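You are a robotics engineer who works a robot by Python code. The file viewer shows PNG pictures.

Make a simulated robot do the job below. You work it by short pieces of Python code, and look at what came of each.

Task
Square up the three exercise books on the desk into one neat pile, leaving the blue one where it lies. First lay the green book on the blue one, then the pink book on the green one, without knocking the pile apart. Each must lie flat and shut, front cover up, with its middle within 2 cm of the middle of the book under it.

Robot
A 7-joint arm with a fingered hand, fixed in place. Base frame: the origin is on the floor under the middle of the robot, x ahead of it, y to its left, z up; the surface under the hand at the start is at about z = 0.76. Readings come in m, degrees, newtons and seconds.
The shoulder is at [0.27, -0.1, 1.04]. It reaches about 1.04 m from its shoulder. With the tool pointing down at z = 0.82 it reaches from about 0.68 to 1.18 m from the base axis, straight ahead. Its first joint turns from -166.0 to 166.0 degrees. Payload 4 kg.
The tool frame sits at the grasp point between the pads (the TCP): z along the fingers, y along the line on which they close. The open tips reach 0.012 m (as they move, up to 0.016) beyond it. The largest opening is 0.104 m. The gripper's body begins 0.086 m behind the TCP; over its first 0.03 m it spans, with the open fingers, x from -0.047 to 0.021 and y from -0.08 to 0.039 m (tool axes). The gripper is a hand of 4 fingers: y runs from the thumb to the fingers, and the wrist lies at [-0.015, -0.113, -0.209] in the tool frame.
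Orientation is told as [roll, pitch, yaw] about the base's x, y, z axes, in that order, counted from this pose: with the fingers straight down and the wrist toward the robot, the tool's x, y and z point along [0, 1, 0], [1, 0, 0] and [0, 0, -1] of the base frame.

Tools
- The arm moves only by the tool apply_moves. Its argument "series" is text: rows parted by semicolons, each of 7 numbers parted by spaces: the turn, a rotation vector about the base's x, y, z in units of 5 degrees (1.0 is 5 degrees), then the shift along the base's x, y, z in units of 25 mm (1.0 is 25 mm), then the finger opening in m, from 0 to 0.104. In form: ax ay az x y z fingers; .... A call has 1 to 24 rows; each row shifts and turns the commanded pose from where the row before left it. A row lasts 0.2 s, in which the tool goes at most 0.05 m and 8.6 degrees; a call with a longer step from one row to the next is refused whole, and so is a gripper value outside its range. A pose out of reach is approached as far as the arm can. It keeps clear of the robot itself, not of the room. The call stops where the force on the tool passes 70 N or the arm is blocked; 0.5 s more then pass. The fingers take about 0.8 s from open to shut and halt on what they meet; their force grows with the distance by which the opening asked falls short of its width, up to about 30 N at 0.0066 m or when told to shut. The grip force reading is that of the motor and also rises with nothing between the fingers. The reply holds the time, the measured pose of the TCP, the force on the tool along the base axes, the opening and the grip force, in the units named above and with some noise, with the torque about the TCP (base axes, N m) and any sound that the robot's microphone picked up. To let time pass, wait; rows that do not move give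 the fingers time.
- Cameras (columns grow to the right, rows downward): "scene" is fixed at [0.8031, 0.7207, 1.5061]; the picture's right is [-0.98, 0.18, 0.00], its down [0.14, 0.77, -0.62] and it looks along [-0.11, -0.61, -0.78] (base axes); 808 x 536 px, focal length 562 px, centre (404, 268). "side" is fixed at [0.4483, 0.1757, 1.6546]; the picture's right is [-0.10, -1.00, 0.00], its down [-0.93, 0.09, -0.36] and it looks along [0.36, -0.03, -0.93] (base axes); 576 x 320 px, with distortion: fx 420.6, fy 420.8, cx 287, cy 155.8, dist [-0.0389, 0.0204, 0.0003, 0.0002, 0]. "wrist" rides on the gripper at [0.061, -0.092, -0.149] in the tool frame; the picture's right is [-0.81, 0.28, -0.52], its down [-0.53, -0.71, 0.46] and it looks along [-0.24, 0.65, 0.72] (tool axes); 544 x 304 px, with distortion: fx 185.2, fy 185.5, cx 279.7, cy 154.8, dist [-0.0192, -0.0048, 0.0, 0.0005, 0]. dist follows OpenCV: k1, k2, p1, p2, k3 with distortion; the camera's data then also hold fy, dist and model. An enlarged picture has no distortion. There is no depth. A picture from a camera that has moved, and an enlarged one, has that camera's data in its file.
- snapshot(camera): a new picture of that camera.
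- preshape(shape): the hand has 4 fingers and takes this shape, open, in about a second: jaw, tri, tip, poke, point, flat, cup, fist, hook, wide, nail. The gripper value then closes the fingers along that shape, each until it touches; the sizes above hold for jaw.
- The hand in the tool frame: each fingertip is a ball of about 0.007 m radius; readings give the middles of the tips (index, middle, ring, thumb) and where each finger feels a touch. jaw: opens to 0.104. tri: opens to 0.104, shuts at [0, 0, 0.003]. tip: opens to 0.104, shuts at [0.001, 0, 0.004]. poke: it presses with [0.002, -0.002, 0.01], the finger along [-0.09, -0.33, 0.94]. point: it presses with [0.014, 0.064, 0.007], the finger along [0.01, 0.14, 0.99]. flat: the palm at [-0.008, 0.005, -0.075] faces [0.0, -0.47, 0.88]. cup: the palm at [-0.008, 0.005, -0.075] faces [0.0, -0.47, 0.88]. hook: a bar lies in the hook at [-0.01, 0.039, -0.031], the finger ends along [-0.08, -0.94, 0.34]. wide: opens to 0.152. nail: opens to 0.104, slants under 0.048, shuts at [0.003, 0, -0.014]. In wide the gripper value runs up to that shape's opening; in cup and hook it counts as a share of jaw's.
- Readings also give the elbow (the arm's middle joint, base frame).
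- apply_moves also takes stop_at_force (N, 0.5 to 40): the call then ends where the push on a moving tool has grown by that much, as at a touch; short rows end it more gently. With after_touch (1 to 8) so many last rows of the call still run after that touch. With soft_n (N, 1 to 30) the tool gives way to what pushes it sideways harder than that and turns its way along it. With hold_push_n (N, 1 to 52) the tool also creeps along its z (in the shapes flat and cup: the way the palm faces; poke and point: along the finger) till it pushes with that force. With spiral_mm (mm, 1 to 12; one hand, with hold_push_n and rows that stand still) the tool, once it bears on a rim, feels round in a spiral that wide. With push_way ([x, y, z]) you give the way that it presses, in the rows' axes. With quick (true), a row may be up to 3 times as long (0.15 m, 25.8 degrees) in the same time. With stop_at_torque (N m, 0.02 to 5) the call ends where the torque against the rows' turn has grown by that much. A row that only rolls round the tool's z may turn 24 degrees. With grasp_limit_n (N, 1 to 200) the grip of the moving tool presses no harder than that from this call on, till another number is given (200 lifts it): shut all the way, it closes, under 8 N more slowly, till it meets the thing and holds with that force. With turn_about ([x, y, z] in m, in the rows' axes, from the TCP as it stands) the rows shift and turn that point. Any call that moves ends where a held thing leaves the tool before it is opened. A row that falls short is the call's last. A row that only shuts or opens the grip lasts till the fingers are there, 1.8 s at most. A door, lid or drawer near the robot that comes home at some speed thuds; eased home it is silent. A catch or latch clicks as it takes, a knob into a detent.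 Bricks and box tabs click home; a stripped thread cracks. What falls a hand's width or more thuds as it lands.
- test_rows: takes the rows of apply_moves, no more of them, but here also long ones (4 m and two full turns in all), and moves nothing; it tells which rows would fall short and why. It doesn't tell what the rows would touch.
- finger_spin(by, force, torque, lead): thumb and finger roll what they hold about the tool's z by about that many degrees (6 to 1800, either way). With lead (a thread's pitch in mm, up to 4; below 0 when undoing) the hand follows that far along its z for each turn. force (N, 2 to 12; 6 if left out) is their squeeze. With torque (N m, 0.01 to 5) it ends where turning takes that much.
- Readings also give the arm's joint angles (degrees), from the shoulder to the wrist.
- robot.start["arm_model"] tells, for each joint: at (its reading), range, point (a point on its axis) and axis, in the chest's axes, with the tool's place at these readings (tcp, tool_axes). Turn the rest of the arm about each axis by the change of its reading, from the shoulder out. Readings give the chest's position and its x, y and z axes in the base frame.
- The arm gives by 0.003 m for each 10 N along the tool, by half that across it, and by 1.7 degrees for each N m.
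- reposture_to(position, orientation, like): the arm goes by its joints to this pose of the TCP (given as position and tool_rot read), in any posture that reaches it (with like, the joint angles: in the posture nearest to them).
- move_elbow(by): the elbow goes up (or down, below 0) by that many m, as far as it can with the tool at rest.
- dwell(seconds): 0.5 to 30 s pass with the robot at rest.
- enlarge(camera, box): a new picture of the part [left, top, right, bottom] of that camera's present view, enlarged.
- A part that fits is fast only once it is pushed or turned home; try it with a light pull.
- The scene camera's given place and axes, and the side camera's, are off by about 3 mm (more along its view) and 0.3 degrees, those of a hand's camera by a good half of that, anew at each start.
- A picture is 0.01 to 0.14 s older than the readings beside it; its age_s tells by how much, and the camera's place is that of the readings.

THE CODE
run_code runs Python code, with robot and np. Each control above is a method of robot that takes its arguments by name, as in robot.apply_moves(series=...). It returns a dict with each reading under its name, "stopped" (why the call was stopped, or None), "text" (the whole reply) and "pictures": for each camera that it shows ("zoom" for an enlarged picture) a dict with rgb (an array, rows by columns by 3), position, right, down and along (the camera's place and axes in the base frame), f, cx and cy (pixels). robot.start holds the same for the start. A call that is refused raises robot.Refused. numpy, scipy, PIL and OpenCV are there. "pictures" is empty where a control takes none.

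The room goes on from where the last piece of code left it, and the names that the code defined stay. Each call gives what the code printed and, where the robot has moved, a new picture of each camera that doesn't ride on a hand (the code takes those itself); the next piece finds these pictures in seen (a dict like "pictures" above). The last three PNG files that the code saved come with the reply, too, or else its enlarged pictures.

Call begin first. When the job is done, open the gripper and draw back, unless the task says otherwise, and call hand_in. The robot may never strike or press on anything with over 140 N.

Request:
begin()

```text
The code runs in /workdir/runs/start0.
time_s: 0.0
position: [0.7363, -0.0444, 0.988]
tool_rot: [0.0, 0.1, 0.0]
wrist_force: [0.3, -0.8, 0.0]
wrist_torque: [-0.03, 0.05, -0.03]
grip_width: 0.1036
gripper_force: 0.0
shape: jaw
fingertips: [[0.0066, 0.0582, 0.0026], [-0.0107, 0.0592, 0.0037], [-0.0283, 0.0593, 0.0004], [-0.0004, -0.0591, 0.002]]
joint angles: [-5.6, 5.3, 1.1, 134.2, -48.4, 5.4, 53.5]
elbow: [0.3459, -0.0924, 1.4583]
chest position: [0.2718, -0.0011, 1.0398]
chest axes: [[1.0, 0.0, -0.0016], [0.0, 1.0, 0.0007], [0.0016, -0.0007, 1.0]]
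at 0 s; pictures: scene, side
```

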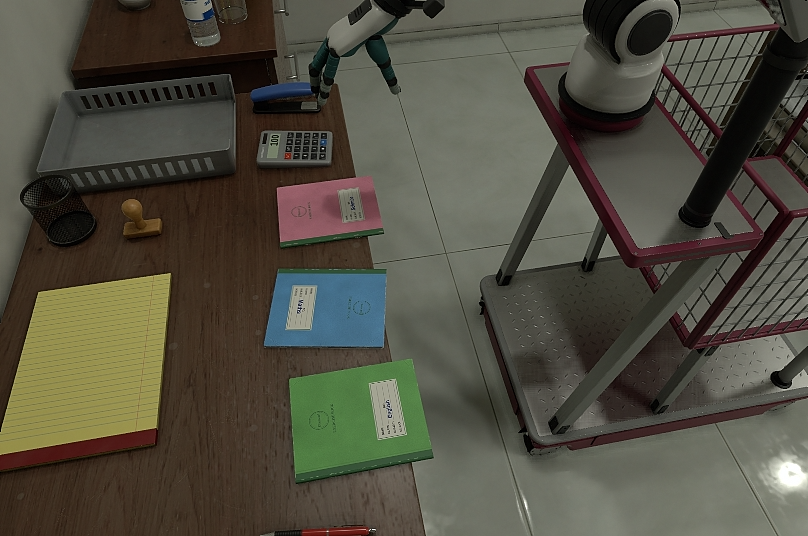

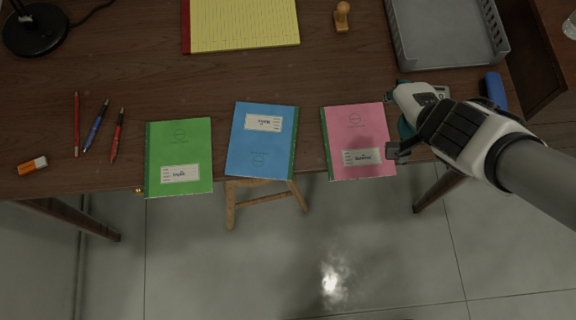

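```python
import numpy as np, cv2
from PIL import Image
print(robot.start.keys())
print(robot.start['arm_model'])
for k,p in robot.start['pictures'].items():
    print(k,{a:b for a,b in p.items() if a!='rgb'})
r=robot.enlarge(camera='scene',box=[240,160,460,500])
Image.fromarray(r['pictures']['zoom']['rgb']).save('a.png')
print({a:b for a,b in r['pictures']['zoom'].items() if a!='rgb'}, r['pictures']['zoom']['rgb'].shape)
r=robot.enlarge(camera='side',box=[120,80,420,230])
Image.fromarray(r['pictures']['zoom']['rgb']).save('b.png')
print({a:b for a,b in r['pictures']['zoom'].items() if a!='rgb'}, r['pictures']['zoom']['rgb'].shape)
r=robot.snapshot(camera='wrist')
Image.fromarray(r['pictures']['wrist']['rgb']).save('c.png')
print({a:b for a,b in r['pictures']['wrist'].items() if a!='rgb'})
```

```text
dict_keys(['stopped', 'text', 'time_s', 'position', 'tool_rot', 'wrist_force', 'wrist_torque', 'grip_width', 'gripper_force', 'shape', 'fingertips', 'joint angles', 'elbow', 'chest position', 'chest axes', 'pictures', 'arm_model'])
{'at': [-5.62, 5.3, 1.07, 134.25, -48.36, 5.41, 53.51], 'range': [[-164.0, 164.0], [-84.0, 118.0], [-147.0, 147.0], [2.0, 147.0], [-164.0, 164.0], [-115.0, 115.0], [-172.0, 172.0]], 'point': [[-0.0014, -0.0994, -0.1428], [-0.0016, -0.0993, 0.0012], [0.0099, -0.098, 0.1278], [0.0763, -0.0905, 0.4198], [0.1842, -0.0778, 0.3544], [0.3492, -0.0583, 0.1601], [0.3915, -0.0583, 0.1043]], 'axis': [[0.0016, -0.0007, -1.0], [-0.098, 0.9952, -0.0008], [0.0903, 0.0097, 0.9959], [-0.1164, 0.9932, 0.0008], [0.6455, 0.0763, -0.7599], [-0.6414, 0.5943, -0.4852], [0.6035, 0.0004, -0.7973]], 'slides': [False, False, False, False, False, False, False], 'tcp': [0.4631, -0.0432, -0.0489], 'tool_axes': [[-0.0007, 1.0, 0.0], [1.0, 0.0007, 0.0021], [0.0021, 0.0, -1.0]]}
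scene {'position': array([0.8031, 0.7207, 1.5061]), 'right': array([-0.9837,  0.1798,  0.    ]), 'down': array([ 0.141 ,  0.7713, -0.6206]), 'along': array([-0.1116, -0.6105, -0.7841]), 'f': 562.5, 'cx': 404.0, 'cy': 268.0, 'age_s': 0.092}
wrist {'position': array([0.6433, 0.0179, 1.1373]), 'right': array([ 0.277 , -0.8105,  0.5162]), 'down': array([-0.7136, -0.5333, -0.4545]), 'along': array([ 0.6436, -0.2425, -0.726 ]), 'f': 185.2, 'cx': 279.7, 'cy': 154.8, 'fy': 185.5, 'dist': array([-0.0192, -0.0048,  0.    ,  0.0005,  0.    ]), 'model': 'radial', 'age_s': 0.026}
side {'position': array([0.4483, 0.1757, 1.6546]), 'right': array([-0.0965, -0.9953,  0.    ]), 'down': array([-0.9297,  0.0901, -0.3571]), 'along': array([ 0.3554, -0.0344, -0.9341]), 'f': 420.6, 'cx': 287.0, 'cy': 155.8, 'fy': 420.8, 'dist': array([-0.0389,  0.0204,  0.0003,  0.0002,  0.    ]), 'model': 'radial', 'age_s': 0.049}
{'position': array([0.8031, 0.7207, 1.5061]), 'right': array([-0.9837,  0.1798,  0.    ]), 'down': array([ 0.141 ,  0.7713, -0.6206]), 'along': array([-0.1116, -0.6105, -0.7841]), 'f': 886.7, 'cx': 489.1, 'cy': 170.3, 'age_s': 0.092} (536, 808, 3)
{'position': array([0.4483, 0.1757, 1.6546]), 'right': array([-0.0965, -0.9953,  0.    ]), 'down': array([-0.9297,  0.0901, -0.3571]), 'along': array([ 0.3554, -0.0344, -0.9341]), 'f': 802.8, 'cx': 320.9, 'cy': 161.5, 'age_s': 0.049} (320, 576, 3)
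{'position': array([0.6433, 0.0179, 1.1373]), 'right': array([ 0.277 , -0.8105,  0.5162]), 'down': array([-0.7136, -0.5333, -0.4545]), 'along': array([ 0.6436, -0.2425, -0.726 ]), 'f': 185.2, 'cx': 279.7, 'cy': 154.8, 'fy': 185.5, 'dist': array([-0.0192, -0.0048,  0.    ,  0.0005,  0.    ]), 'model': 'radial', 'age_s': 0.026}
at 0 s; pictures: a.png, b.png, c.png
```

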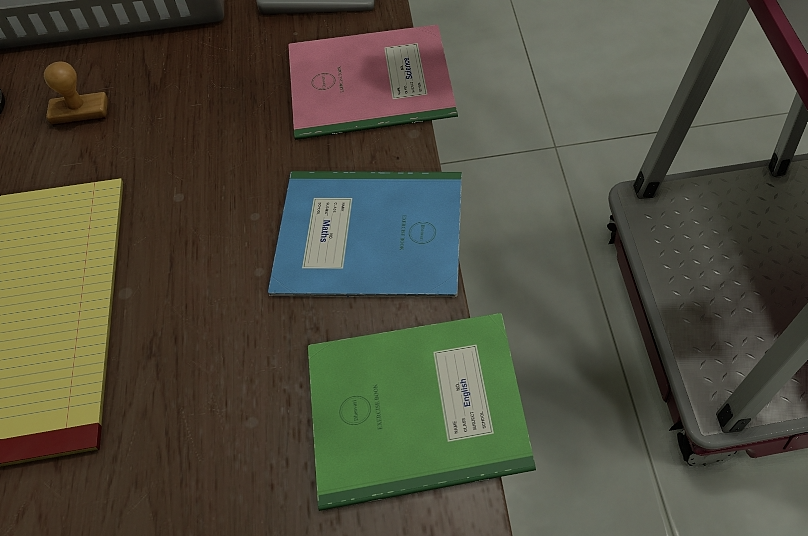

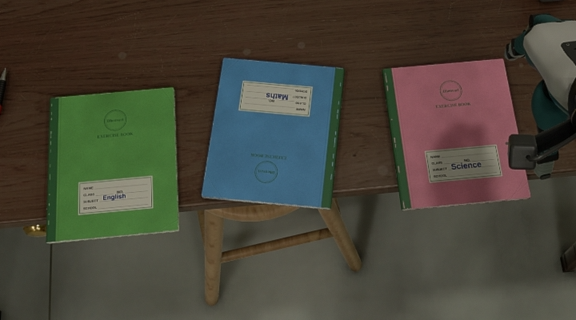

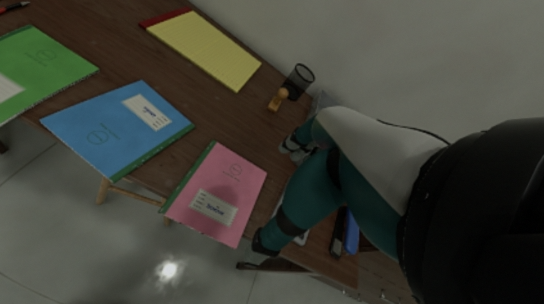

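```python
Z={}
def zoom(cam,box,name):
    r=robot.enlarge(camera=cam,box=box)
    p=r['pictures']['zoom']; Z[name]=p
    Image.fromarray(p['rgb']).save(name+'.png')
    return p
zoom('scene',[270,350,460,490],'g')
zoom('scene',[240,250,410,360],'b')
zoom('scene',[255,165,405,260],'p')
```

```text
at 0 s; pictures: g.png, b.png, p.png
```

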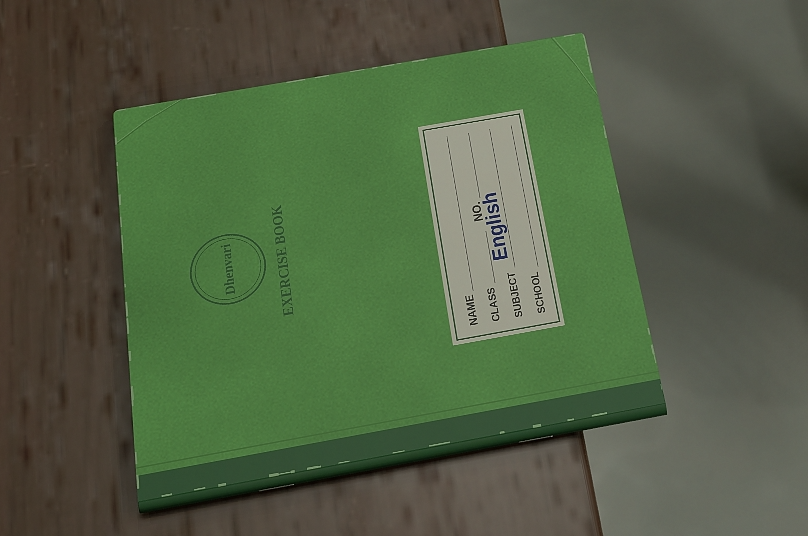

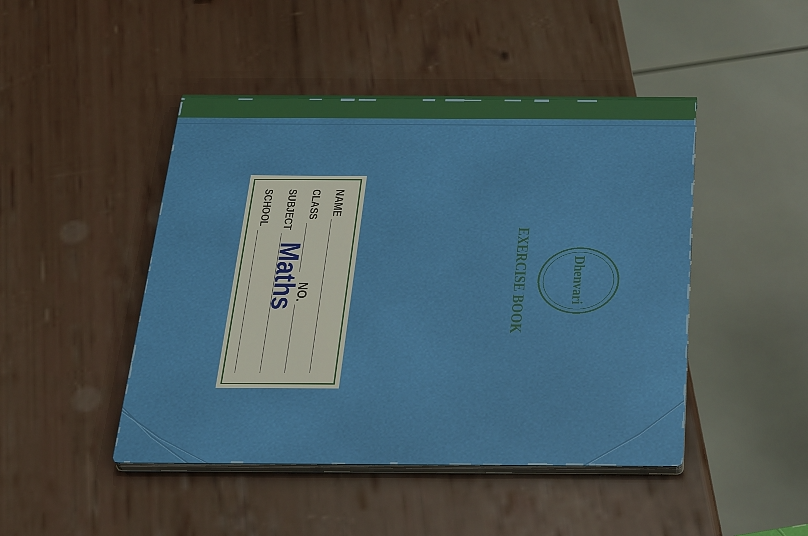

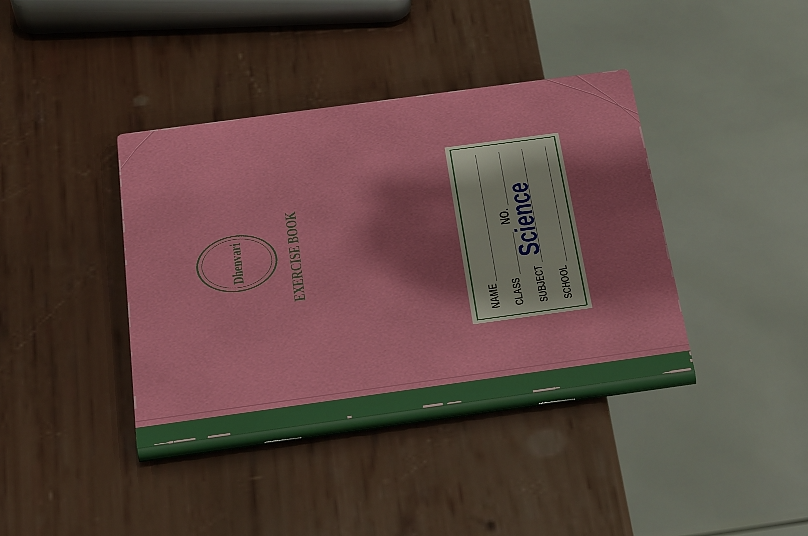

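```python
zoom('side',[130,105,230,205],'sg')
zoom('side',[215,92,315,192],'sb')
zoom('side',[310,92,410,192],'sp')
for n in ['sg','sb','sp']:
    im=Image.fromarray(Z[n]['rgb']).resize((1152,640),Image.LANCZOS); im.save(n+'.png')
def ray(p,u,v):
    fx=p['f']; fy=p.get('fy',fx)
    if 'dist' in p and p['dist'] is not None:
        K=np.array([[fx,0,p['cx']],[0,fy,p['cy']],[0,0,1.]])
        x,y=cv2.undistortPoints(np.array([[[u,v]]],float),K,np.array(p['dist'],float))[0,0]
    else:
        x=(u-p['cx'])/fx; y=(v-p['cy'])/fy
    d=x*np.array(p['right'])+y*np.array(p['down'])+np.array(p['along'])
    return np.array(p['position']),d/np.linalg.norm(d)
def onz(p,u,v,z):
    o,d=ray(p,u,v); return o+d*(z-o[2])/d[2]
def tri(*obs):
    A=np.zeros((3,3)); b=np.zeros(3); rs=[]
    for p,u,v in obs:
        o,d=ray(p,u,v); M=np.eye(3)-np.outer(d,d); A+=M; b+=M@o; rs.append((o,M))
    X=np.linalg.solve(A,b)
    return X,[float(np.linalg.norm(M@(X-o))) for o,M in rs]
def proj(p,X):
    X=np.array(X,float)-np.array(p['position'])
    c=np.array([X@p['right'],X@p['down'],X@p['along']])
    x,y=c[0]/c[2],c[1]/c[2]
    if 'dist' in p and p['dist'] is not None:
        k1,k2,p1,p2,k3=p['dist']; r2=x*x+y*y; s=1+k1*r2+k2*r2*r2+k3*r2**3
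        x,y=x*s+2*p1*x*y+p2*(r2+2*x*x), y*s+p1*(r2+2*y*y)+2*p2*x*y
    return np.array([p['cx']+p['f']*x,p['cy']+p.get('fy',p['f'])*y])
np.set_printoptions(precision=4,suppress=True)
```

```text
at 0 s; pictures: sg.png, sb.png, sp.png
```

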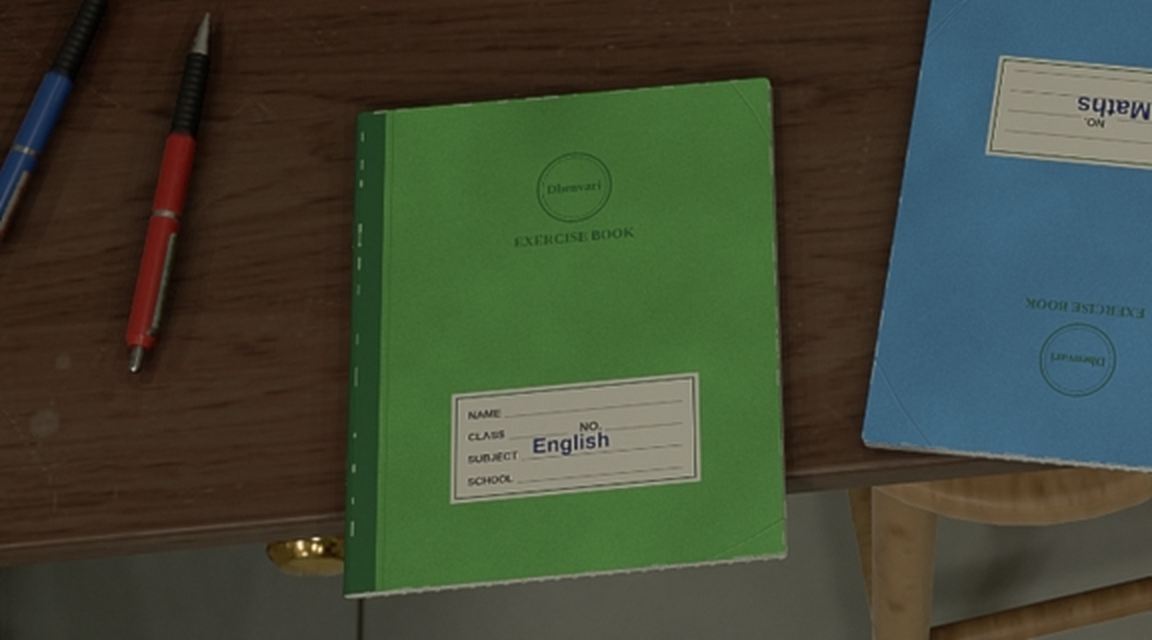

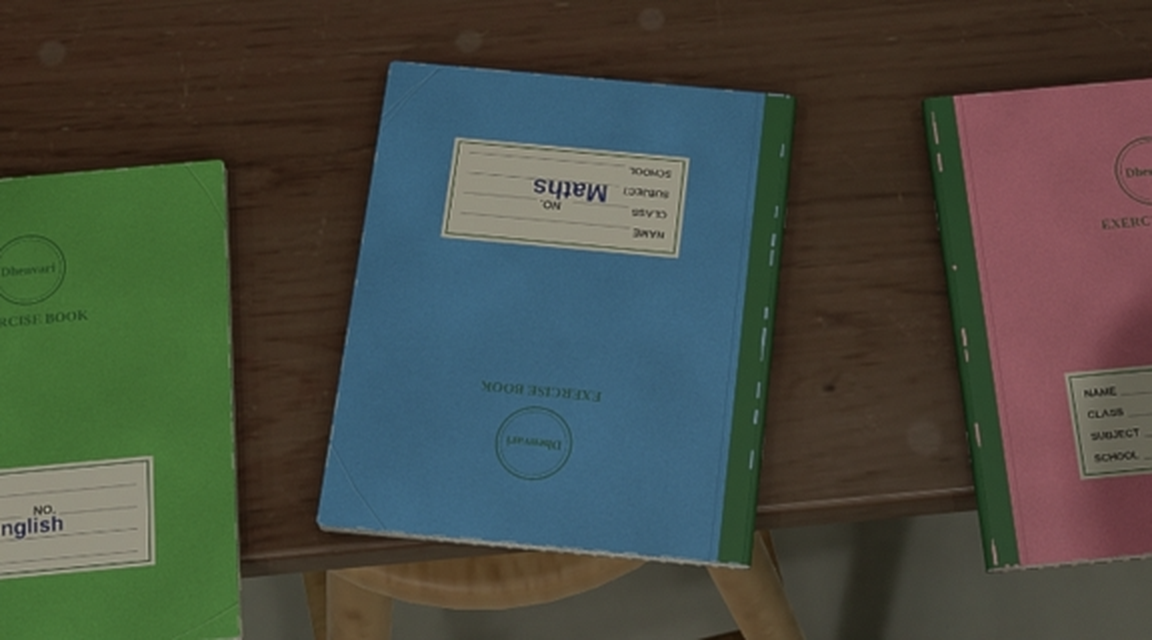

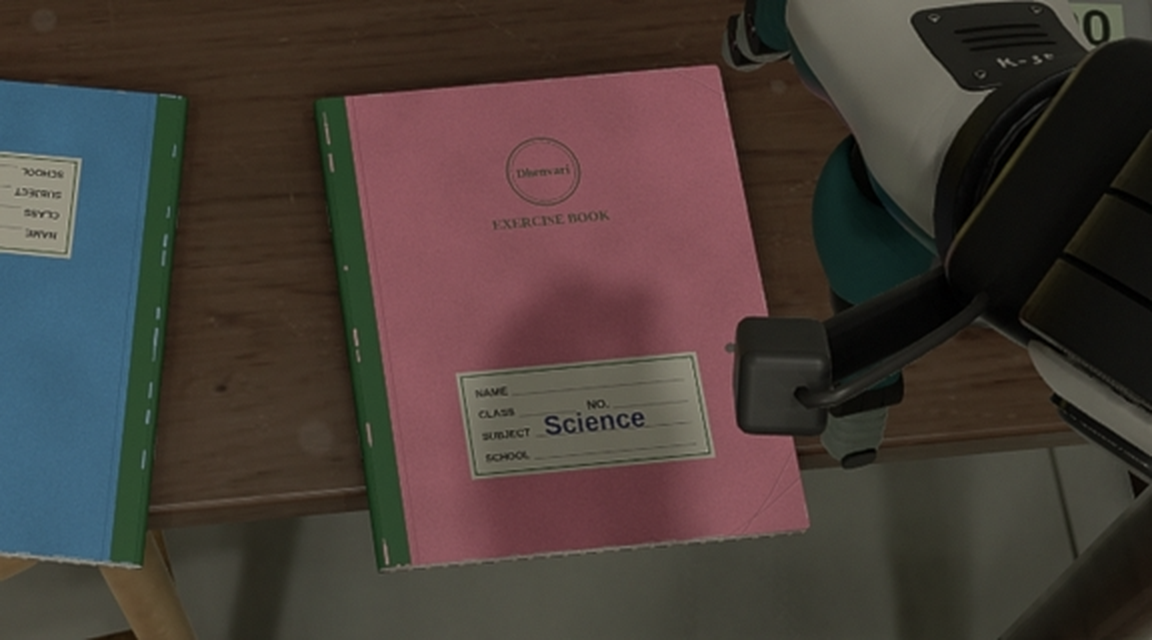

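```python
h=lambda u,v:((u+.5)/2-.5,(v+.5)/2-.5)
C={}
data={'g':[((114,110),(769,78)),((583,33),(786,553)),((667,405),(344,594)),((138,503),(358,113))],
'b':[((113,461),(391,61)),((684,466),(317,522)),((697,97),(751,564)),((181,95),(795,95))],
'p':[((117,134),(719,65)),((629,69),(809,527)),((695,372),(380,568)),((137,449),(315,99))]}
for k,l in data.items():
    P=[]
    for a,b in l:
        X,e=tri((Z[k],*a),(Z['s'+k],*h(*b))); P.append(X); print(k,X,np.round(e,4))
    P=np.array(P); C[k]=P
    print(' centre',P.mean(0),'sides',[round(float(np.linalg.norm(P[i]-P[(i+1)%4])),4) for i in range(4)])
    d=(P[0]-P[1])+(P[3]-P[2]); print(' yaw',np.degrees(np.arctan2(d[1],d[0])))
for k,pts in {'g':[(499,0),(507,45),(584,433),(604,535)],'b':[(617,0),(636,94),(690,365),(722,535)],'p':[(529,0),(544,77),(608,398),(634,535)]}.items():
    for a in pts: print(k,onz(Z[k],*a,0.76))
for k,pts in {'sg':[(0,548),(340,514),(790,475)],'sb':[(245,558),(760,511),(970,492)],'sp':[(150,510),(365,490),(800,451),(1140,420)]}.items():
    for a in pts: print(k,onz(Z[k],*h(*a),0.76))
```

```text
g [0.9    0.3145 0.7649] [0.0016 0.0016]
g [0.7181 0.3143 0.7647] [0.0012 0.0012]
g [0.7173 0.4644 0.7682] [0.001 0.001]
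g [0.8997 0.4643 0.7668] [0.0013 0.0013]
 centre [0.8088 0.3894 0.7662] sides [0.1819, 0.1501, 0.1824, 0.1498]
 yaw 0.017136622330722176
b [0.9352 0.2513 0.7642] [0.0017 0.0017]
b [0.7563 0.2867 0.7655] [0.0018 0.0018]
b [0.7277 0.1375 0.7624] [0.0016 0.0016]
b [0.9078 0.1028 0.7616] [0.0018 0.0018]
 centre [0.8318 0.1946 0.7634] sides [0.1824, 0.1519, 0.1835, 0.1511]
 yaw -11.048295052474701
p [ 0.902  -0.0972  0.7606] [0.0018 0.0018]
p [ 0.7187 -0.096   0.7621] [0.0015 0.0015]
p [0.7183 0.0555 0.7641] [0.0009 0.0009]
p [0.901  0.0556 0.7642] [0.0015 0.0015]
 centre [ 0.81   -0.0205  0.7628] sides [0.1833, 0.1515, 0.1827, 0.1529]
 yaw -0.1705321656835385
g [0.7466 0.2919 0.76  ]
g [0.7468 0.3123 0.76  ]
g [0.7458 0.4665 0.76  ]
g [0.7457 0.5015 0.76  ]
b [0.7477 0.0868 0.76  ]
b [0.7473 0.1315 0.76  ]
b [0.7465 0.2472 0.76  ]
b [0.7467 0.3114 0.76  ]
p [ 0.7482 -0.1406  0.76  ]
p [ 0.7481 -0.0983  0.76  ]
p [0.7471 0.0586 0.76  ]
p [0.7471 0.1175 0.76  ]
sg [0.7487 0.5856 0.76  ]
sg [0.7497 0.4686 0.76  ]
sg [0.7489 0.3122 0.76  ]
sb [0.7491 0.3121 0.76  ]
sb [0.749  0.1315 0.76  ]
sb [0.7488 0.0572 0.76  ]
sp [0.7494 0.1322 0.76  ]
sp [0.7495 0.0559 0.76  ]
sp [ 0.7491 -0.0996  0.76  ]
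sp [ 0.749  -0.2225  0.76  ]
at 0 s; pictures: none, as the robot has not moved
```

```python
from scipy.spatial.transform import Rotation as Rot
from scipy.optimize import least_squares
am=robot.start['arm_model']
chp=np.array(robot.start['chest position']); chA=np.array(robot.start['chest axes']).T
R0=np.array([[0,1,0],[1,0,0],[0,0,-1.]]).T
def rpy2R(a): return Rot.from_euler('xyz',a,degrees=True).as_matrix()@R0
def R2rpy(R): return Rot.from_matrix(R@R0.T).as_euler('xyz',degrees=True)
def fk(q):
    Rr=np.eye(3); t=np.zeros(3); pts=[]
    for i in range(7):
        p=np.array(am['point'][i]); a=np.array(am['axis'][i]); a=a/np.linalg.norm(a)
        pts.append(chp+chA@(Rr@p+t))
        Ri=Rot.from_rotvec(a*np.radians(q[i]-am['at'][i])).as_matrix()
        t=Rr@(p-Ri@p)+t; Rr=Rr@Ri
    return chp+chA@(Rr@np.array(am['tcp'])+t), chA@Rr@np.array(am['tool_axes']).T, np.array(pts)
rng=np.array(am['range'])
def ik(P,R,q0,w=0.0005):
    def f(q):
        p,r,_=fk(q); return np.r_[(p-P)*10,Rot.from_matrix(r@R.T).as_rotvec(),w*np.radians(q-q0)]
    s=least_squares(f,np.clip(q0,rng[:,0]+1,rng[:,1]-1),bounds=(rng[:,0],rng[:,1])); return s.x,np.linalg.norm(s.fun[:6])
def Rgrip(yaw=0,tilt=0):
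    B=np.array([[0,-1,0],[0,0,-1],[1,0,0.]]).T
    return Rot.from_euler('z',yaw,degrees=True).as_matrix()@Rot.from_euler('y',tilt,degrees=True).as_matrix()@B
q0=np.array(am['at']); print(fk(q0)[0])
for P,yaw in [((0.66,0.2,0.9),0),((0.73,0.39,0.762),0),((0.73,0.215,0.77),-11),((0.73,-0.02,0.762),0),((0.68,-0.02,0.762),0)]:
    for seed in [[-30,30,0,120,0,-30,-120],[-30,30,0,120,-60,40,-60],[-30,30,0,120,0,-30,120]]:
        q,e=ik(np.array(P),Rgrip(yaw),np.array(seed,float)); print(P,q.round(0),round(e,4),fk(q)[2][3].round(3),fk(q)[2][5].round(3))
sc=robot.start['pictures']['scene']
for z in (0.75,0.8,0.85): print([onz(sc,*a,z).round(3) for a in [(525,70),(630,265),(760,245)]])
```

```text
[ 0.7348 -0.0443  0.9901]
(0.66, 0.2, 0.9) [ -97.   41.  -42.  138.   58.  -26. -172.] 0.0 [0.263 0.202 1.341] [0.451 0.215 1.013]
(0.66, 0.2, 0.9) [ -46.   34.   16.  138. -112.   57.  -15.] 0.0 [0.447 0.099 1.373] [0.451 0.215 1.013]
(0.66, 0.2, 0.9) [-48.  33.  14. 138.  68. -55. 165.] 0.0 [0.44  0.103 1.374] [0.451 0.215 1.013]
(0.73, 0.39, 0.762) [-101.   80.  -55.   98.    6.    7.  -97.] 0.0 [0.222 0.32  1.091] [0.521 0.405 0.875]
(0.73, 0.39, 0.762) [ -61.   61.    3.   98. -100.   49.  -27.] 0.0 [0.457 0.243 1.211] [0.521 0.405 0.875]
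(0.73, 0.39, 0.762) [-48.  64.  22.  98.  71. -62. 149.] 0.0 [0.526 0.203 1.195] [0.521 0.405 0.875]
(0.73, 0.215, 0.77) [ -85.   63.  -35.  119.   72.  -22. -172.] 0.0 [0.328 0.289 1.204] [0.527 0.27  0.883]
(0.73, 0.215, 0.77) [ -48.   55.    8.  119. -111.   57.  -10.] 0.0 [0.512 0.18  1.251] [0.527 0.27  0.883]
(0.73, 0.215, 0.77) [-43.  56.  14. 119.  68. -61. 168.] 0.0 [0.537 0.161 1.245] [0.527 0.27  0.883]
(0.73, -0.02, 0.762) [ -44.   61.  -21.  146.   14.  -69. -150.] 0.0 [0.562 0.157 1.215] [ 0.521 -0.005  0.875]
(0.73, -0.02, 0.762) [  -6.   59.   14.  146. -162.   79.   -5.] 0.0 [ 0.649 -0.05   1.228] [ 0.521 -0.005  0.875]
(0.73, -0.02, 0.762) [ -3.  59.  17. 146.  18. -80. 172.] 0.0 [ 0.653 -0.068  1.224] [ 0.521 -0.005  0.875]
(0.68, -0.02, 0.762) [-105.  108.  -56.  147.   -7.  -48.  -62.] 0.1841 [0.202 0.292 0.891] [0.474 0.033 0.854]
(0.68, -0.02, 0.762) [ -87.   86.  -45.  147. -164.   50.   77.] 0.1845 [0.323 0.322 1.044] [0.475 0.033 0.854]
(0.68, -0.02, 0.762) [ -5.  68.  24. 147.  32. -96. 172.] 0.1845 [ 0.674 -0.046  1.165] [0.475 0.033 0.854]
[array([ 0.305, -0.407,  0.75 ]), array([0.312, 0.195, 0.75 ]), array([0.066, 0.194, 0.75 ])]
[array([ 0.338, -0.332,  0.8  ]), array([0.344, 0.23 , 0.8  ]), array([0.114, 0.229, 0.8  ])]
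[array([ 0.371, -0.257,  0.85 ]), array([0.377, 0.265, 0.85 ]), array([0.163, 0.264, 0.85 ])]
at 0 s; pictures: none, as the robot has not moved
```

```python
P=np.array([0.68,0.33,0.92]); R=Rgrip(0)
q1,e=ik(P,R,np.array([-50,40,8,125,-108,55,-18.])); print(q1,e)
for s in np.linspace(0,1,9):
    p,r,pts=fk(q0+(q1-q0)*s); print(p,pts[3],pts[5])
print(R2rpy(R), np.abs(rpy2R(R2rpy(R))-R).max())
r=robot.reposture_to(position=P.tolist(),orientation=[float(x) for x in R2rpy(R)],like=[float(x) for x in q1])
print(r['text'])
```

```text
[-54.5504  38.074   13.9662 116.9128 -95.9511  54.4125 -33.7961] 2.2542387529802197e-07
[ 0.7348 -0.0443  0.9901] [ 0.3488 -0.0919  1.4594] [ 0.6213 -0.0595  1.1993]
[ 0.7282 -0.0138  0.965 ] [ 0.3762 -0.0764  1.4527] [ 0.6329 -0.0085  1.1836]
[0.7251 0.0155 0.9468] [ 0.4004 -0.0553  1.4439] [0.6363 0.0454 1.1661]
[0.7259 0.0479 0.9348] [ 0.4203 -0.0291  1.4331] [0.6308 0.1007 1.1471]
[0.7285 0.0872 0.9278] [0.435  0.0012 1.4202] [0.6163 0.1559 1.1267]
[0.7294 0.1355 0.9242] [0.444  0.0347 1.4055] [0.5925 0.2095 1.1049]
[0.7243 0.1934 0.9225] [0.4466 0.0703 1.389 ] [0.56   0.2598 1.0821]
[0.709  0.2593 0.9215] [0.4425 0.1069 1.3707] [0.5191 0.3054 1.0582]
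[0.68 0.33 0.92] [0.4317 0.1432 1.3507] [0.4707 0.345  1.0334]
solution.py:74: UserWarning: Gimbal lock detected. Setting third angle to zero since it is not possible to uniquely determine all angles.
[180.  90.   0.] 2.220446049250313e-16
time_s: 3.1
position: [0.6801, 0.3287, 0.9203]
tool_rot: [-89.4, 89.9, 90.6]
wrist_force: [0.1, -0.2, -0.2]
wrist_torque: [-0.03, -0.01, -0.01]
grip_width: 0.1039
gripper_force: 0.1
shape: jaw
fingertips: [[0.0066, 0.0582, 0.0026], [-0.0107, 0.0592, 0.0037], [-0.0283, 0.0593, 0.0004], [-0.0004, -0.0591, 0.002]]
joint angles: [-54.9, 37.6, 13.6, 117.2, -95.7, 54.2, -33.8]
elbow: [0.427, 0.1412, 1.3525]
chest position: [0.2715, 0.0008, 1.0391]
chest axes: [[1.0, 0.0001, -0.0015], [-0.0001, 1.0, -0.0004], [0.0015, 0.0004, 1.0]]
at 3 s; pictures: scene, side
```

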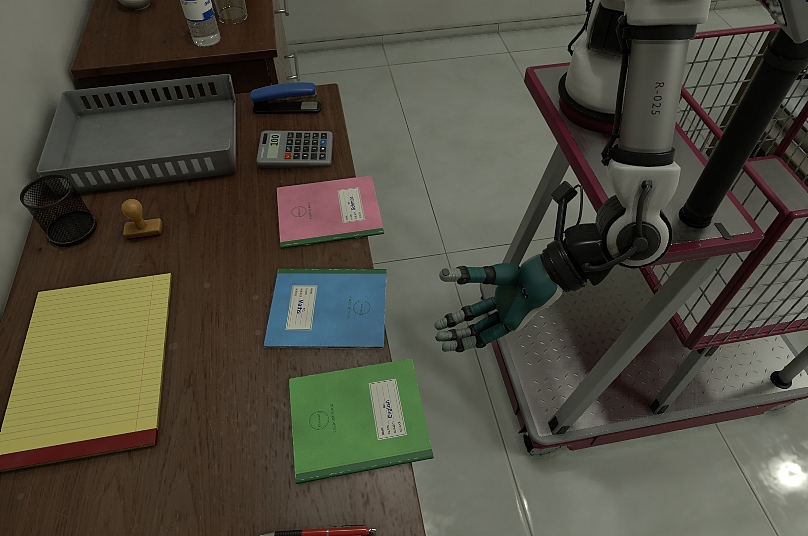

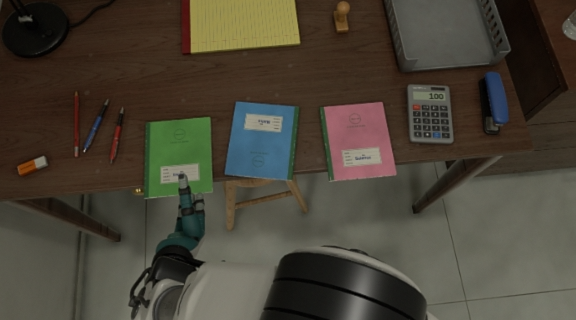

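```python
import warnings; warnings.filterwarnings('ignore')
S={'P':P.copy(),'R':R.copy(),'g':0.104,'last':r}
def pose(r=None):
    r=r or S['last']; return np.array(r['position']),rpy2R(r['tool_rot'])
def brief(r):
    p,Rm=pose(r)
    print('t',r['time_s'],'pos',p,'zax',Rm[:,2].round(3),'yax',Rm[:,1].round(3),'F',r['wrist_force'],'T',r['wrist_torque'],'w',r['grip_width'],'gf',r['gripper_force'],'stopped',r['stopped'])
    for l in r['text'].split('\n'):
        if any(k in l.lower() for k in ('touch','sound','heard','short','thud')): print('   ',l)
def rows_to(P=None,R=None,g=None,step=0.02,astep=5,n=None):
    P=S['P'] if P is None else np.array(P,float); R=S['R'] if R is None else R; g=S['g'] if g is None else g
    d=P-S['P']; rv=np.degrees(Rot.from_matrix(R@S['R'].T).as_rotvec())
    n=n or max(1,int(np.ceil(max(np.linalg.norm(d)/step,np.linalg.norm(rv)/astep)-1e-9)))
    row=' '.join('%.5f'%x for x in np.r_[rv/5/n,d/0.025/n,g])
    return [row]*n,P,R,g
def go(P=None,R=None,g=None,step=0.02,astep=5,n=None,hold=0,quiet=False,**kw):
    rows,P,R,g=rows_to(P,R,g,step,astep,n)
    rows+=['0 0 0 0 0 0 %.5f'%g]*hold
    for i in range(0,len(rows),24):
        r=robot.apply_moves(series='; '.join(rows[i:i+24]),**kw); S['last']=r
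        if r['stopped']: break
    S['g']=g
    if r['stopped']: S['P'],S['R']=pose(r)
    else: S['P'],S['R']=P,R
    if not quiet: brief(r)
    return r
def tips(r=None):
    r=r or S['last']; p,Rm=pose(r); return p+np.array(r['fingertips'])@Rm.T
def wrist(name='w',box=None,scale=2):
    if box: p=robot.enlarge(camera='wrist',box=box)['pictures']['zoom']
    else: p=robot.snapshot(camera='wrist')['pictures']['wrist']
    Z[name]=p; im=Image.fromarray(p['rgb']); im.resize((im.width*scale,im.height*scale),Image.LANCZOS).save(name+'.png'); return p
for g in (0.06,0.04,0.02,0.006):
    r=go(g=g,hold=3); print(r['fingertips'])
    if g==0.04: zoom('scene',[420,230,570,360],'h1')
zoom('scene',[420,230,570,360],'h2')
wrist();
```

```text
t 5.3 pos [0.6802 0.3286 0.9201] zax [ 1.    -0.002 -0.   ] yax [-0.  0. -1.] F [0.3, 0.4, -0.3] T [0.01, -0.02, 0.0] w 0.0612 gf 0.1 stopped None
[[0.0063, 0.0371, 0.0045], [-0.0104, 0.0367, 0.0039], [-0.0269, 0.0383, 0.0], [-0.0004, -0.038, 0.0032]]
t 6.9 pos [0.6802 0.3285 0.9201] zax [ 1.    -0.002 -0.   ] yax [-0.  0. -1.] F [0.2, 0.5, 0.4] T [-0.05, -0.01, -0.02] w 0.0384 gf 0.1 stopped None
[[0.0061, 0.0276, 0.0059], [-0.0111, 0.0271, 0.0044], [-0.0261, 0.0284, 0.0008], [0.0005, -0.0282, 0.0025]]
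t 8.7 pos [0.6802 0.3285 0.9201] zax [ 1.    -0.002 -0.   ] yax [-0.  0. -1.] F [-0.9, 0.3, 0.4] T [-0.02, 0.01, 0.01] w 0.0177 gf 0.0 stopped None
[[0.0062, 0.0165, 0.0043], [-0.0109, 0.017, 0.0046], [-0.0275, 0.0184, 0.0004], [-0.0002, -0.0174, 0.0034]]
t 9.9 pos [0.6802 0.3286 0.9201] zax [ 1.    -0.003 -0.   ] yax [ 0.  0. -1.] F [-0.6, 0.7, -0.2] T [-0.01, -0.01, 0.04] w 0.0068 gf 0.1 stopped None
[[0.0067, 0.011, 0.0038], [-0.0115, 0.0105, 0.0039], [-0.0275, 0.0106, 0.0003], [-0.0001, -0.0114, 0.003]]
at 10 s; pictures: scene, side, h1.png, h2.png, w.png
```

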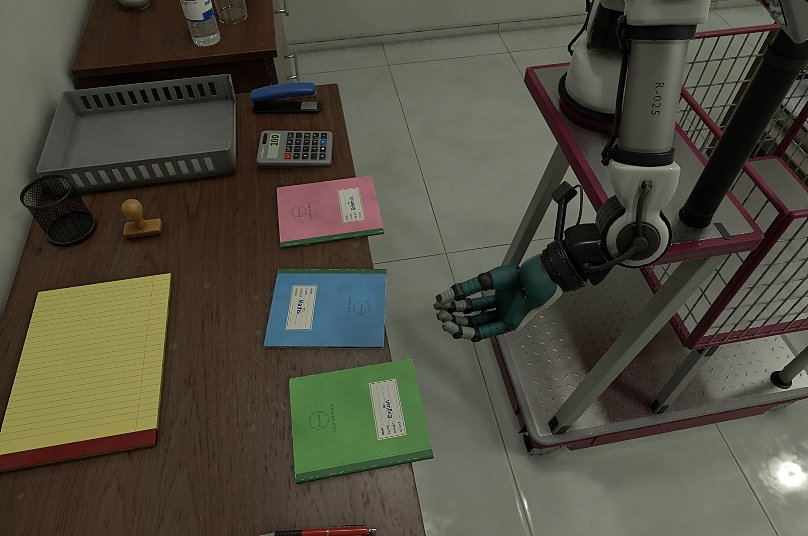

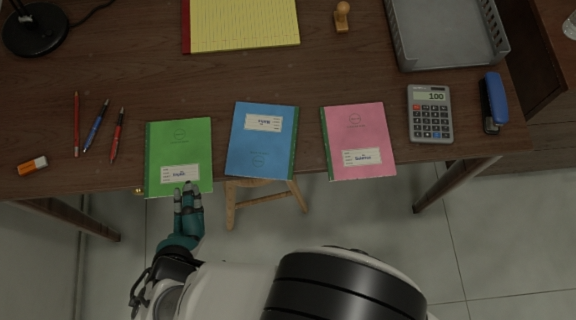

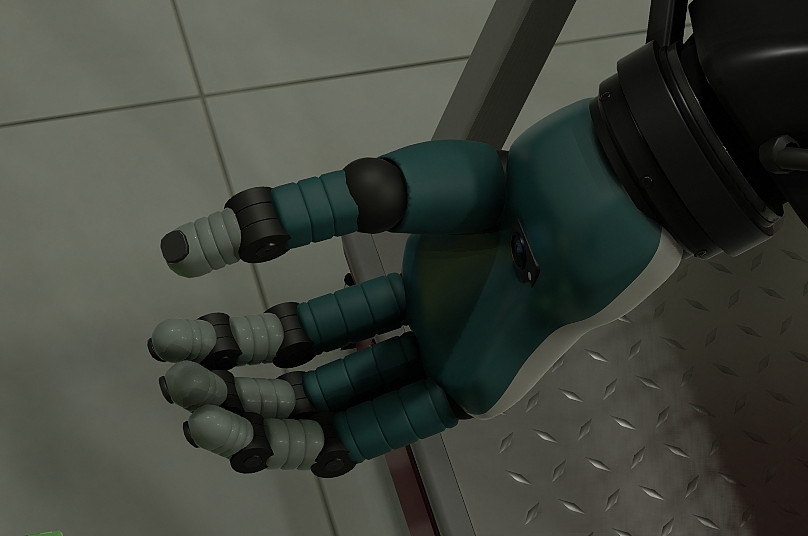

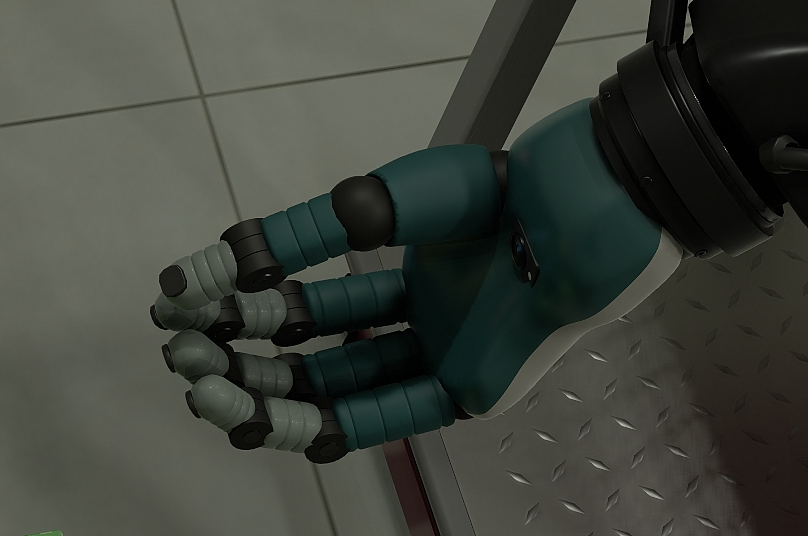

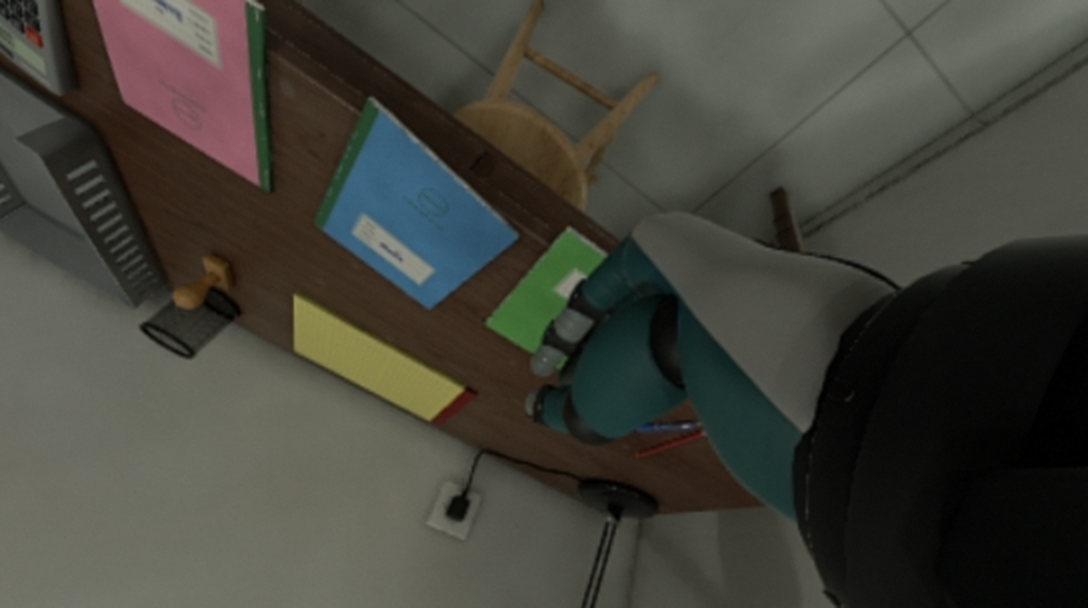

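```python
go(P=[0.675,0.385,0.764],g=0.04,hold=2)
wrist('w')
wrist('w2',box=[150,40,380,230])
zoom('scene',[340,340,540,480],'h1')
print(tips())
```

```text
t 12.2 pos [0.6723 0.386  0.7618] zax [ 1.    -0.007  0.   ] yax [ 0.  0. -1.] F [0.3, -0.3, -0.4] T [-0.02, 0.0, 0.0] w 0.0403 gf 0.0 stopped None
[[0.6763 0.3801 0.735 ]
 [0.6764 0.3968 0.7352]
 [0.6724 0.4126 0.7337]
 [0.6755 0.386  0.7902]]
at 12 s; pictures: scene, side, w.png, w2.png, h1.png
```

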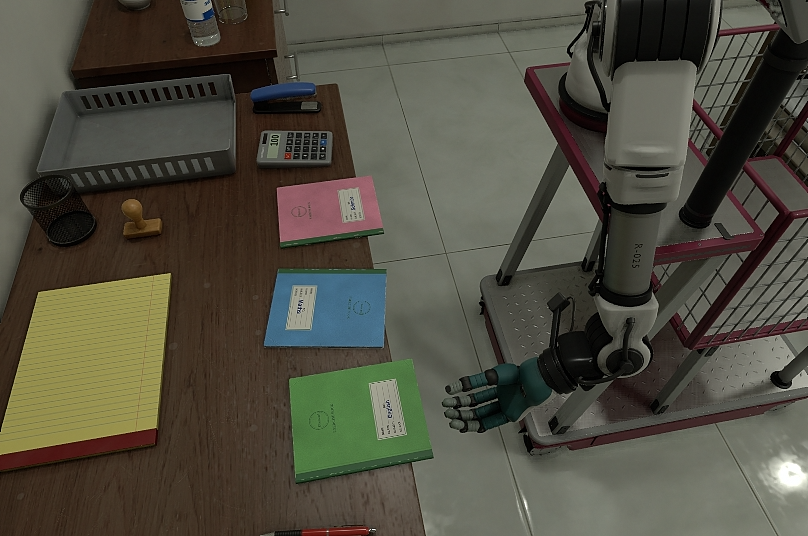

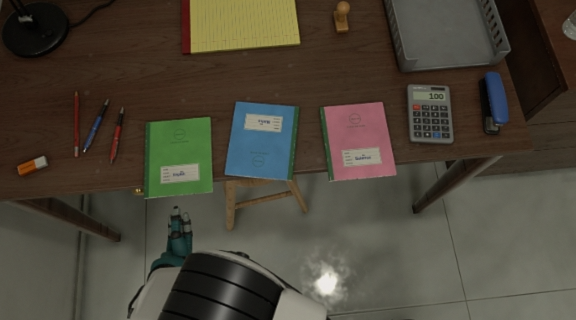

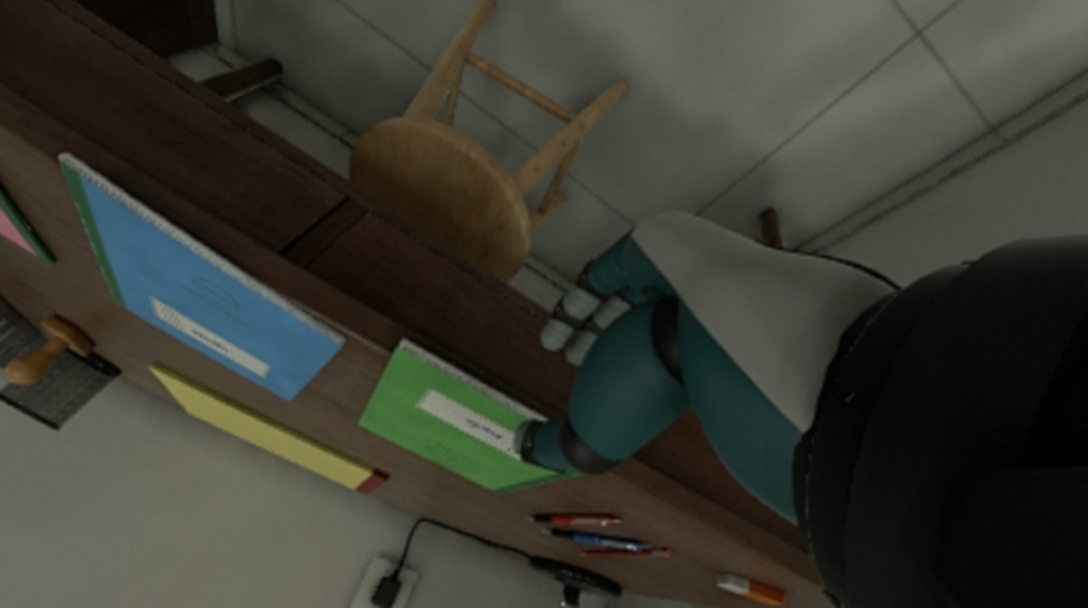

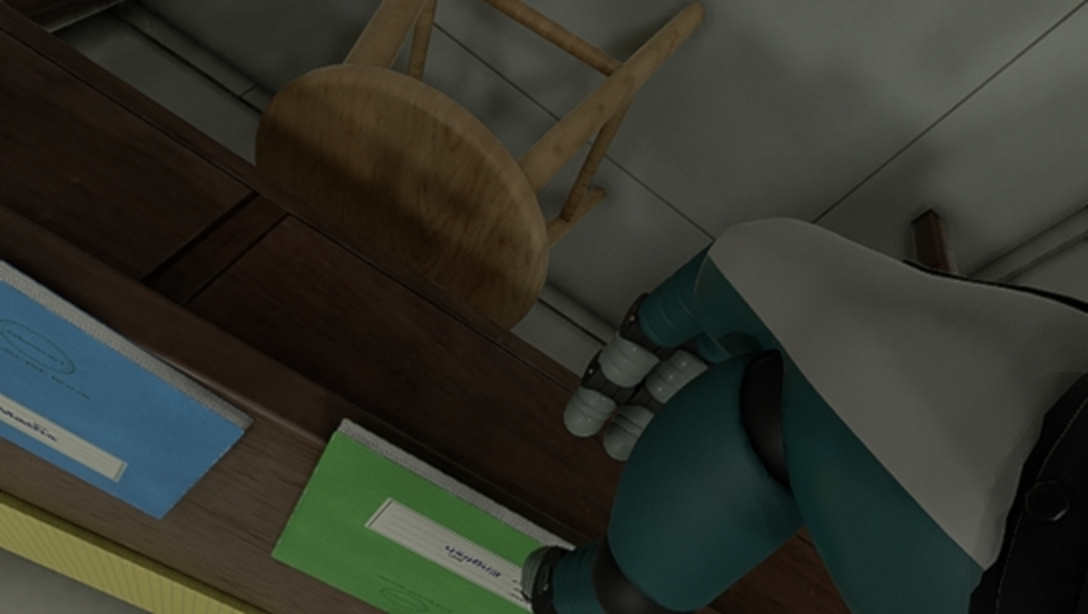

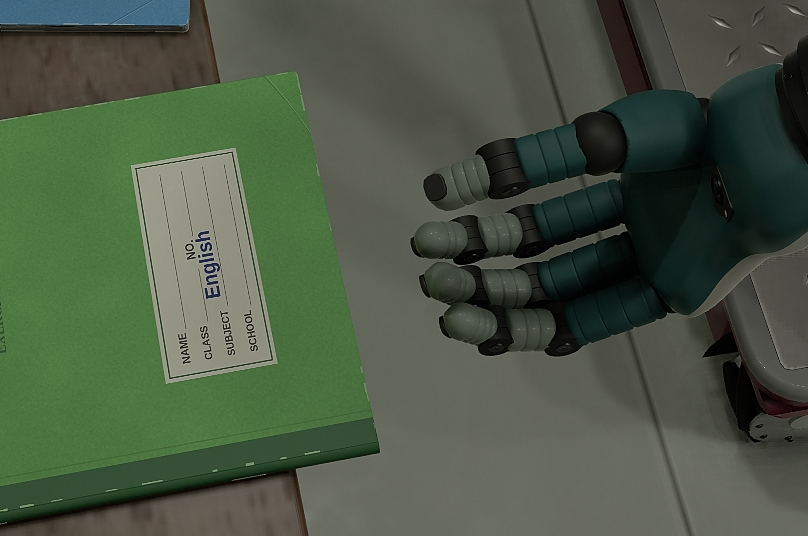

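```python
r=robot.dwell(seconds=0.5); S['last']=r; brief(r)
T=tips()
pw=wrist('w3',box=[150,145,250,205])
ps=zoom('side',[140,170,230,240],'s1')
ph=zoom('scene',[400,350,500,440],'h1')
for n in ['s1','h1']:
    im=Z[n]['rgb'].copy()
    for X in T:
        u,v=proj(Z[n],X); d=np.linalg.norm(X-Z[n]['position']); cv2.circle(im,(int(round(u)),int(round(v))),int(Z[n]['f']*0.007/d),(255,0,0),1)
    Image.fromarray(im).save(n+'.png')
```

```text
t 12.7 pos [0.6723 0.3861 0.7619] zax [ 1.  0. -0.] yax [-0.  0. -1.] F [-0.3, 0.0, 0.8] T [-0.02, -0.02, 0.01] w 0.0403 gf 0.0 stopped None
at 13 s; pictures: scene, side, w3.png, s1.png, h1.png
```

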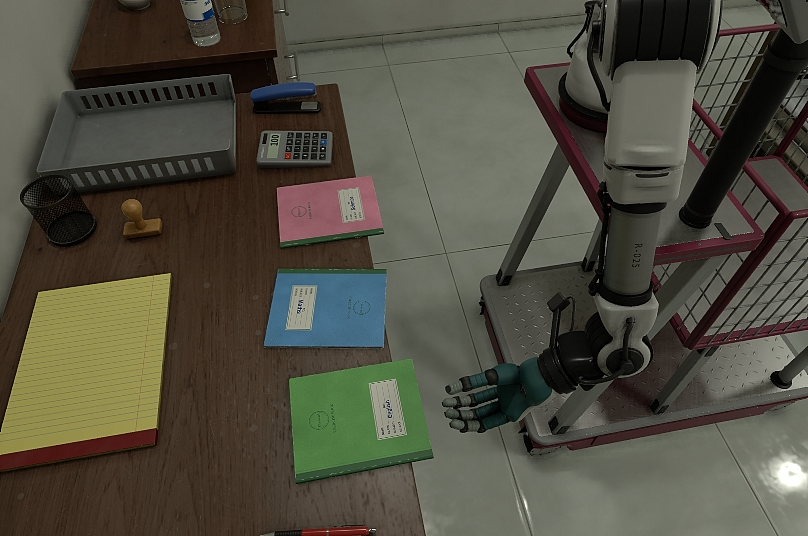

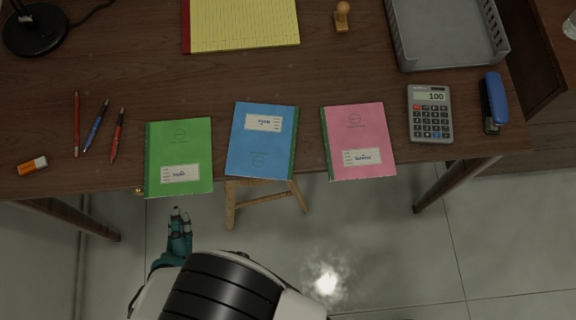

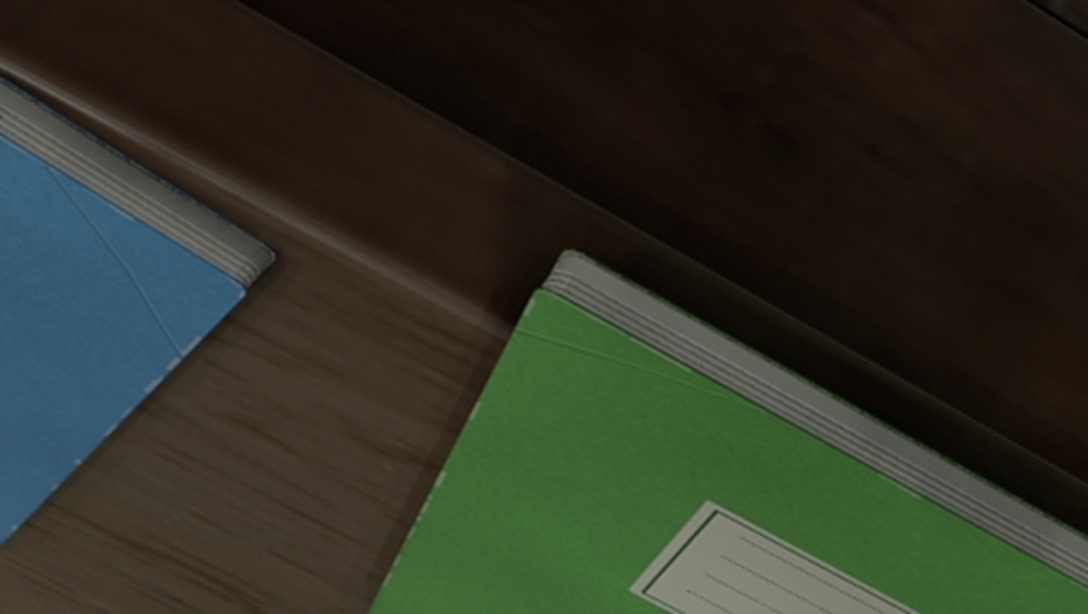

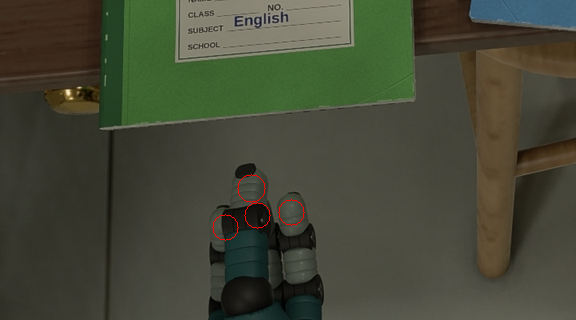

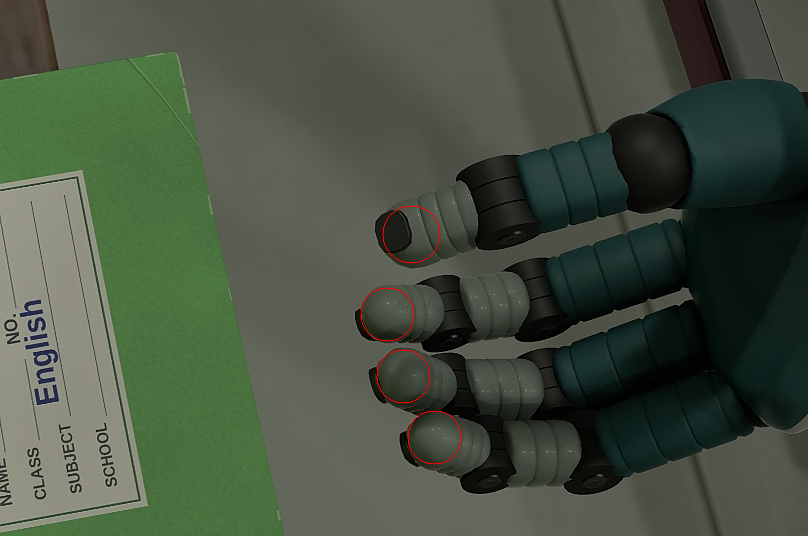

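```python
Xt,e=tri((Z['w3'],*h(536,287)),(Z['g'],584,33)); print(Xt,e)
Xt2,e=tri((Z['w3'],*h(536,287)),(Z['sg'],*h(786,553))); print(Xt2,e)
def onx(p,u,v,x):
    o,d=ray(p,u,v); return o+d*(x-o[0])/d[0]
print(onx(Z['w3'],*h(536,287),Xt[0]),onx(Z['w3'],*h(570,248),Xt[0]))
Xb,e=tri((Z['w3'],*h(246,292)),(Z['b'],684,466)); print(Xb,e)
print(onx(Z['w3'],*h(246,292),Xb[0]),onx(Z['w3'],*h(277,256),Xb[0]))
for a in [(0,62),(250,205),(500,325)]: print(onz(Z['w3'],*h(*a),0.758))
for a in [(240,0),(560,180)]: print(onx(Z['w3'],*h(*a),0.747))
```

```text
[0.717  0.3137 0.7652] [0.0014709656169792007, 0.0014709656169793227]
[0.7189 0.313  0.7653] [0.0007105807504154067, 0.000710580750415495]
[0.717  0.3124 0.7659] [0.717  0.3129 0.7603]
[0.7549 0.2858 0.7653] [0.0016607307859850874, 0.0016607307859850592]
[0.7549 0.2844 0.7662] [0.7549 0.2844 0.7608]
[0.7505 0.2496 0.758 ]
[0.7523 0.279  0.758 ]
[0.7483 0.3096 0.758 ]
[0.747  0.2641 0.7388]
[0.747  0.3054 0.7385]
at 13 s; pictures: none, as the robot has not moved
```

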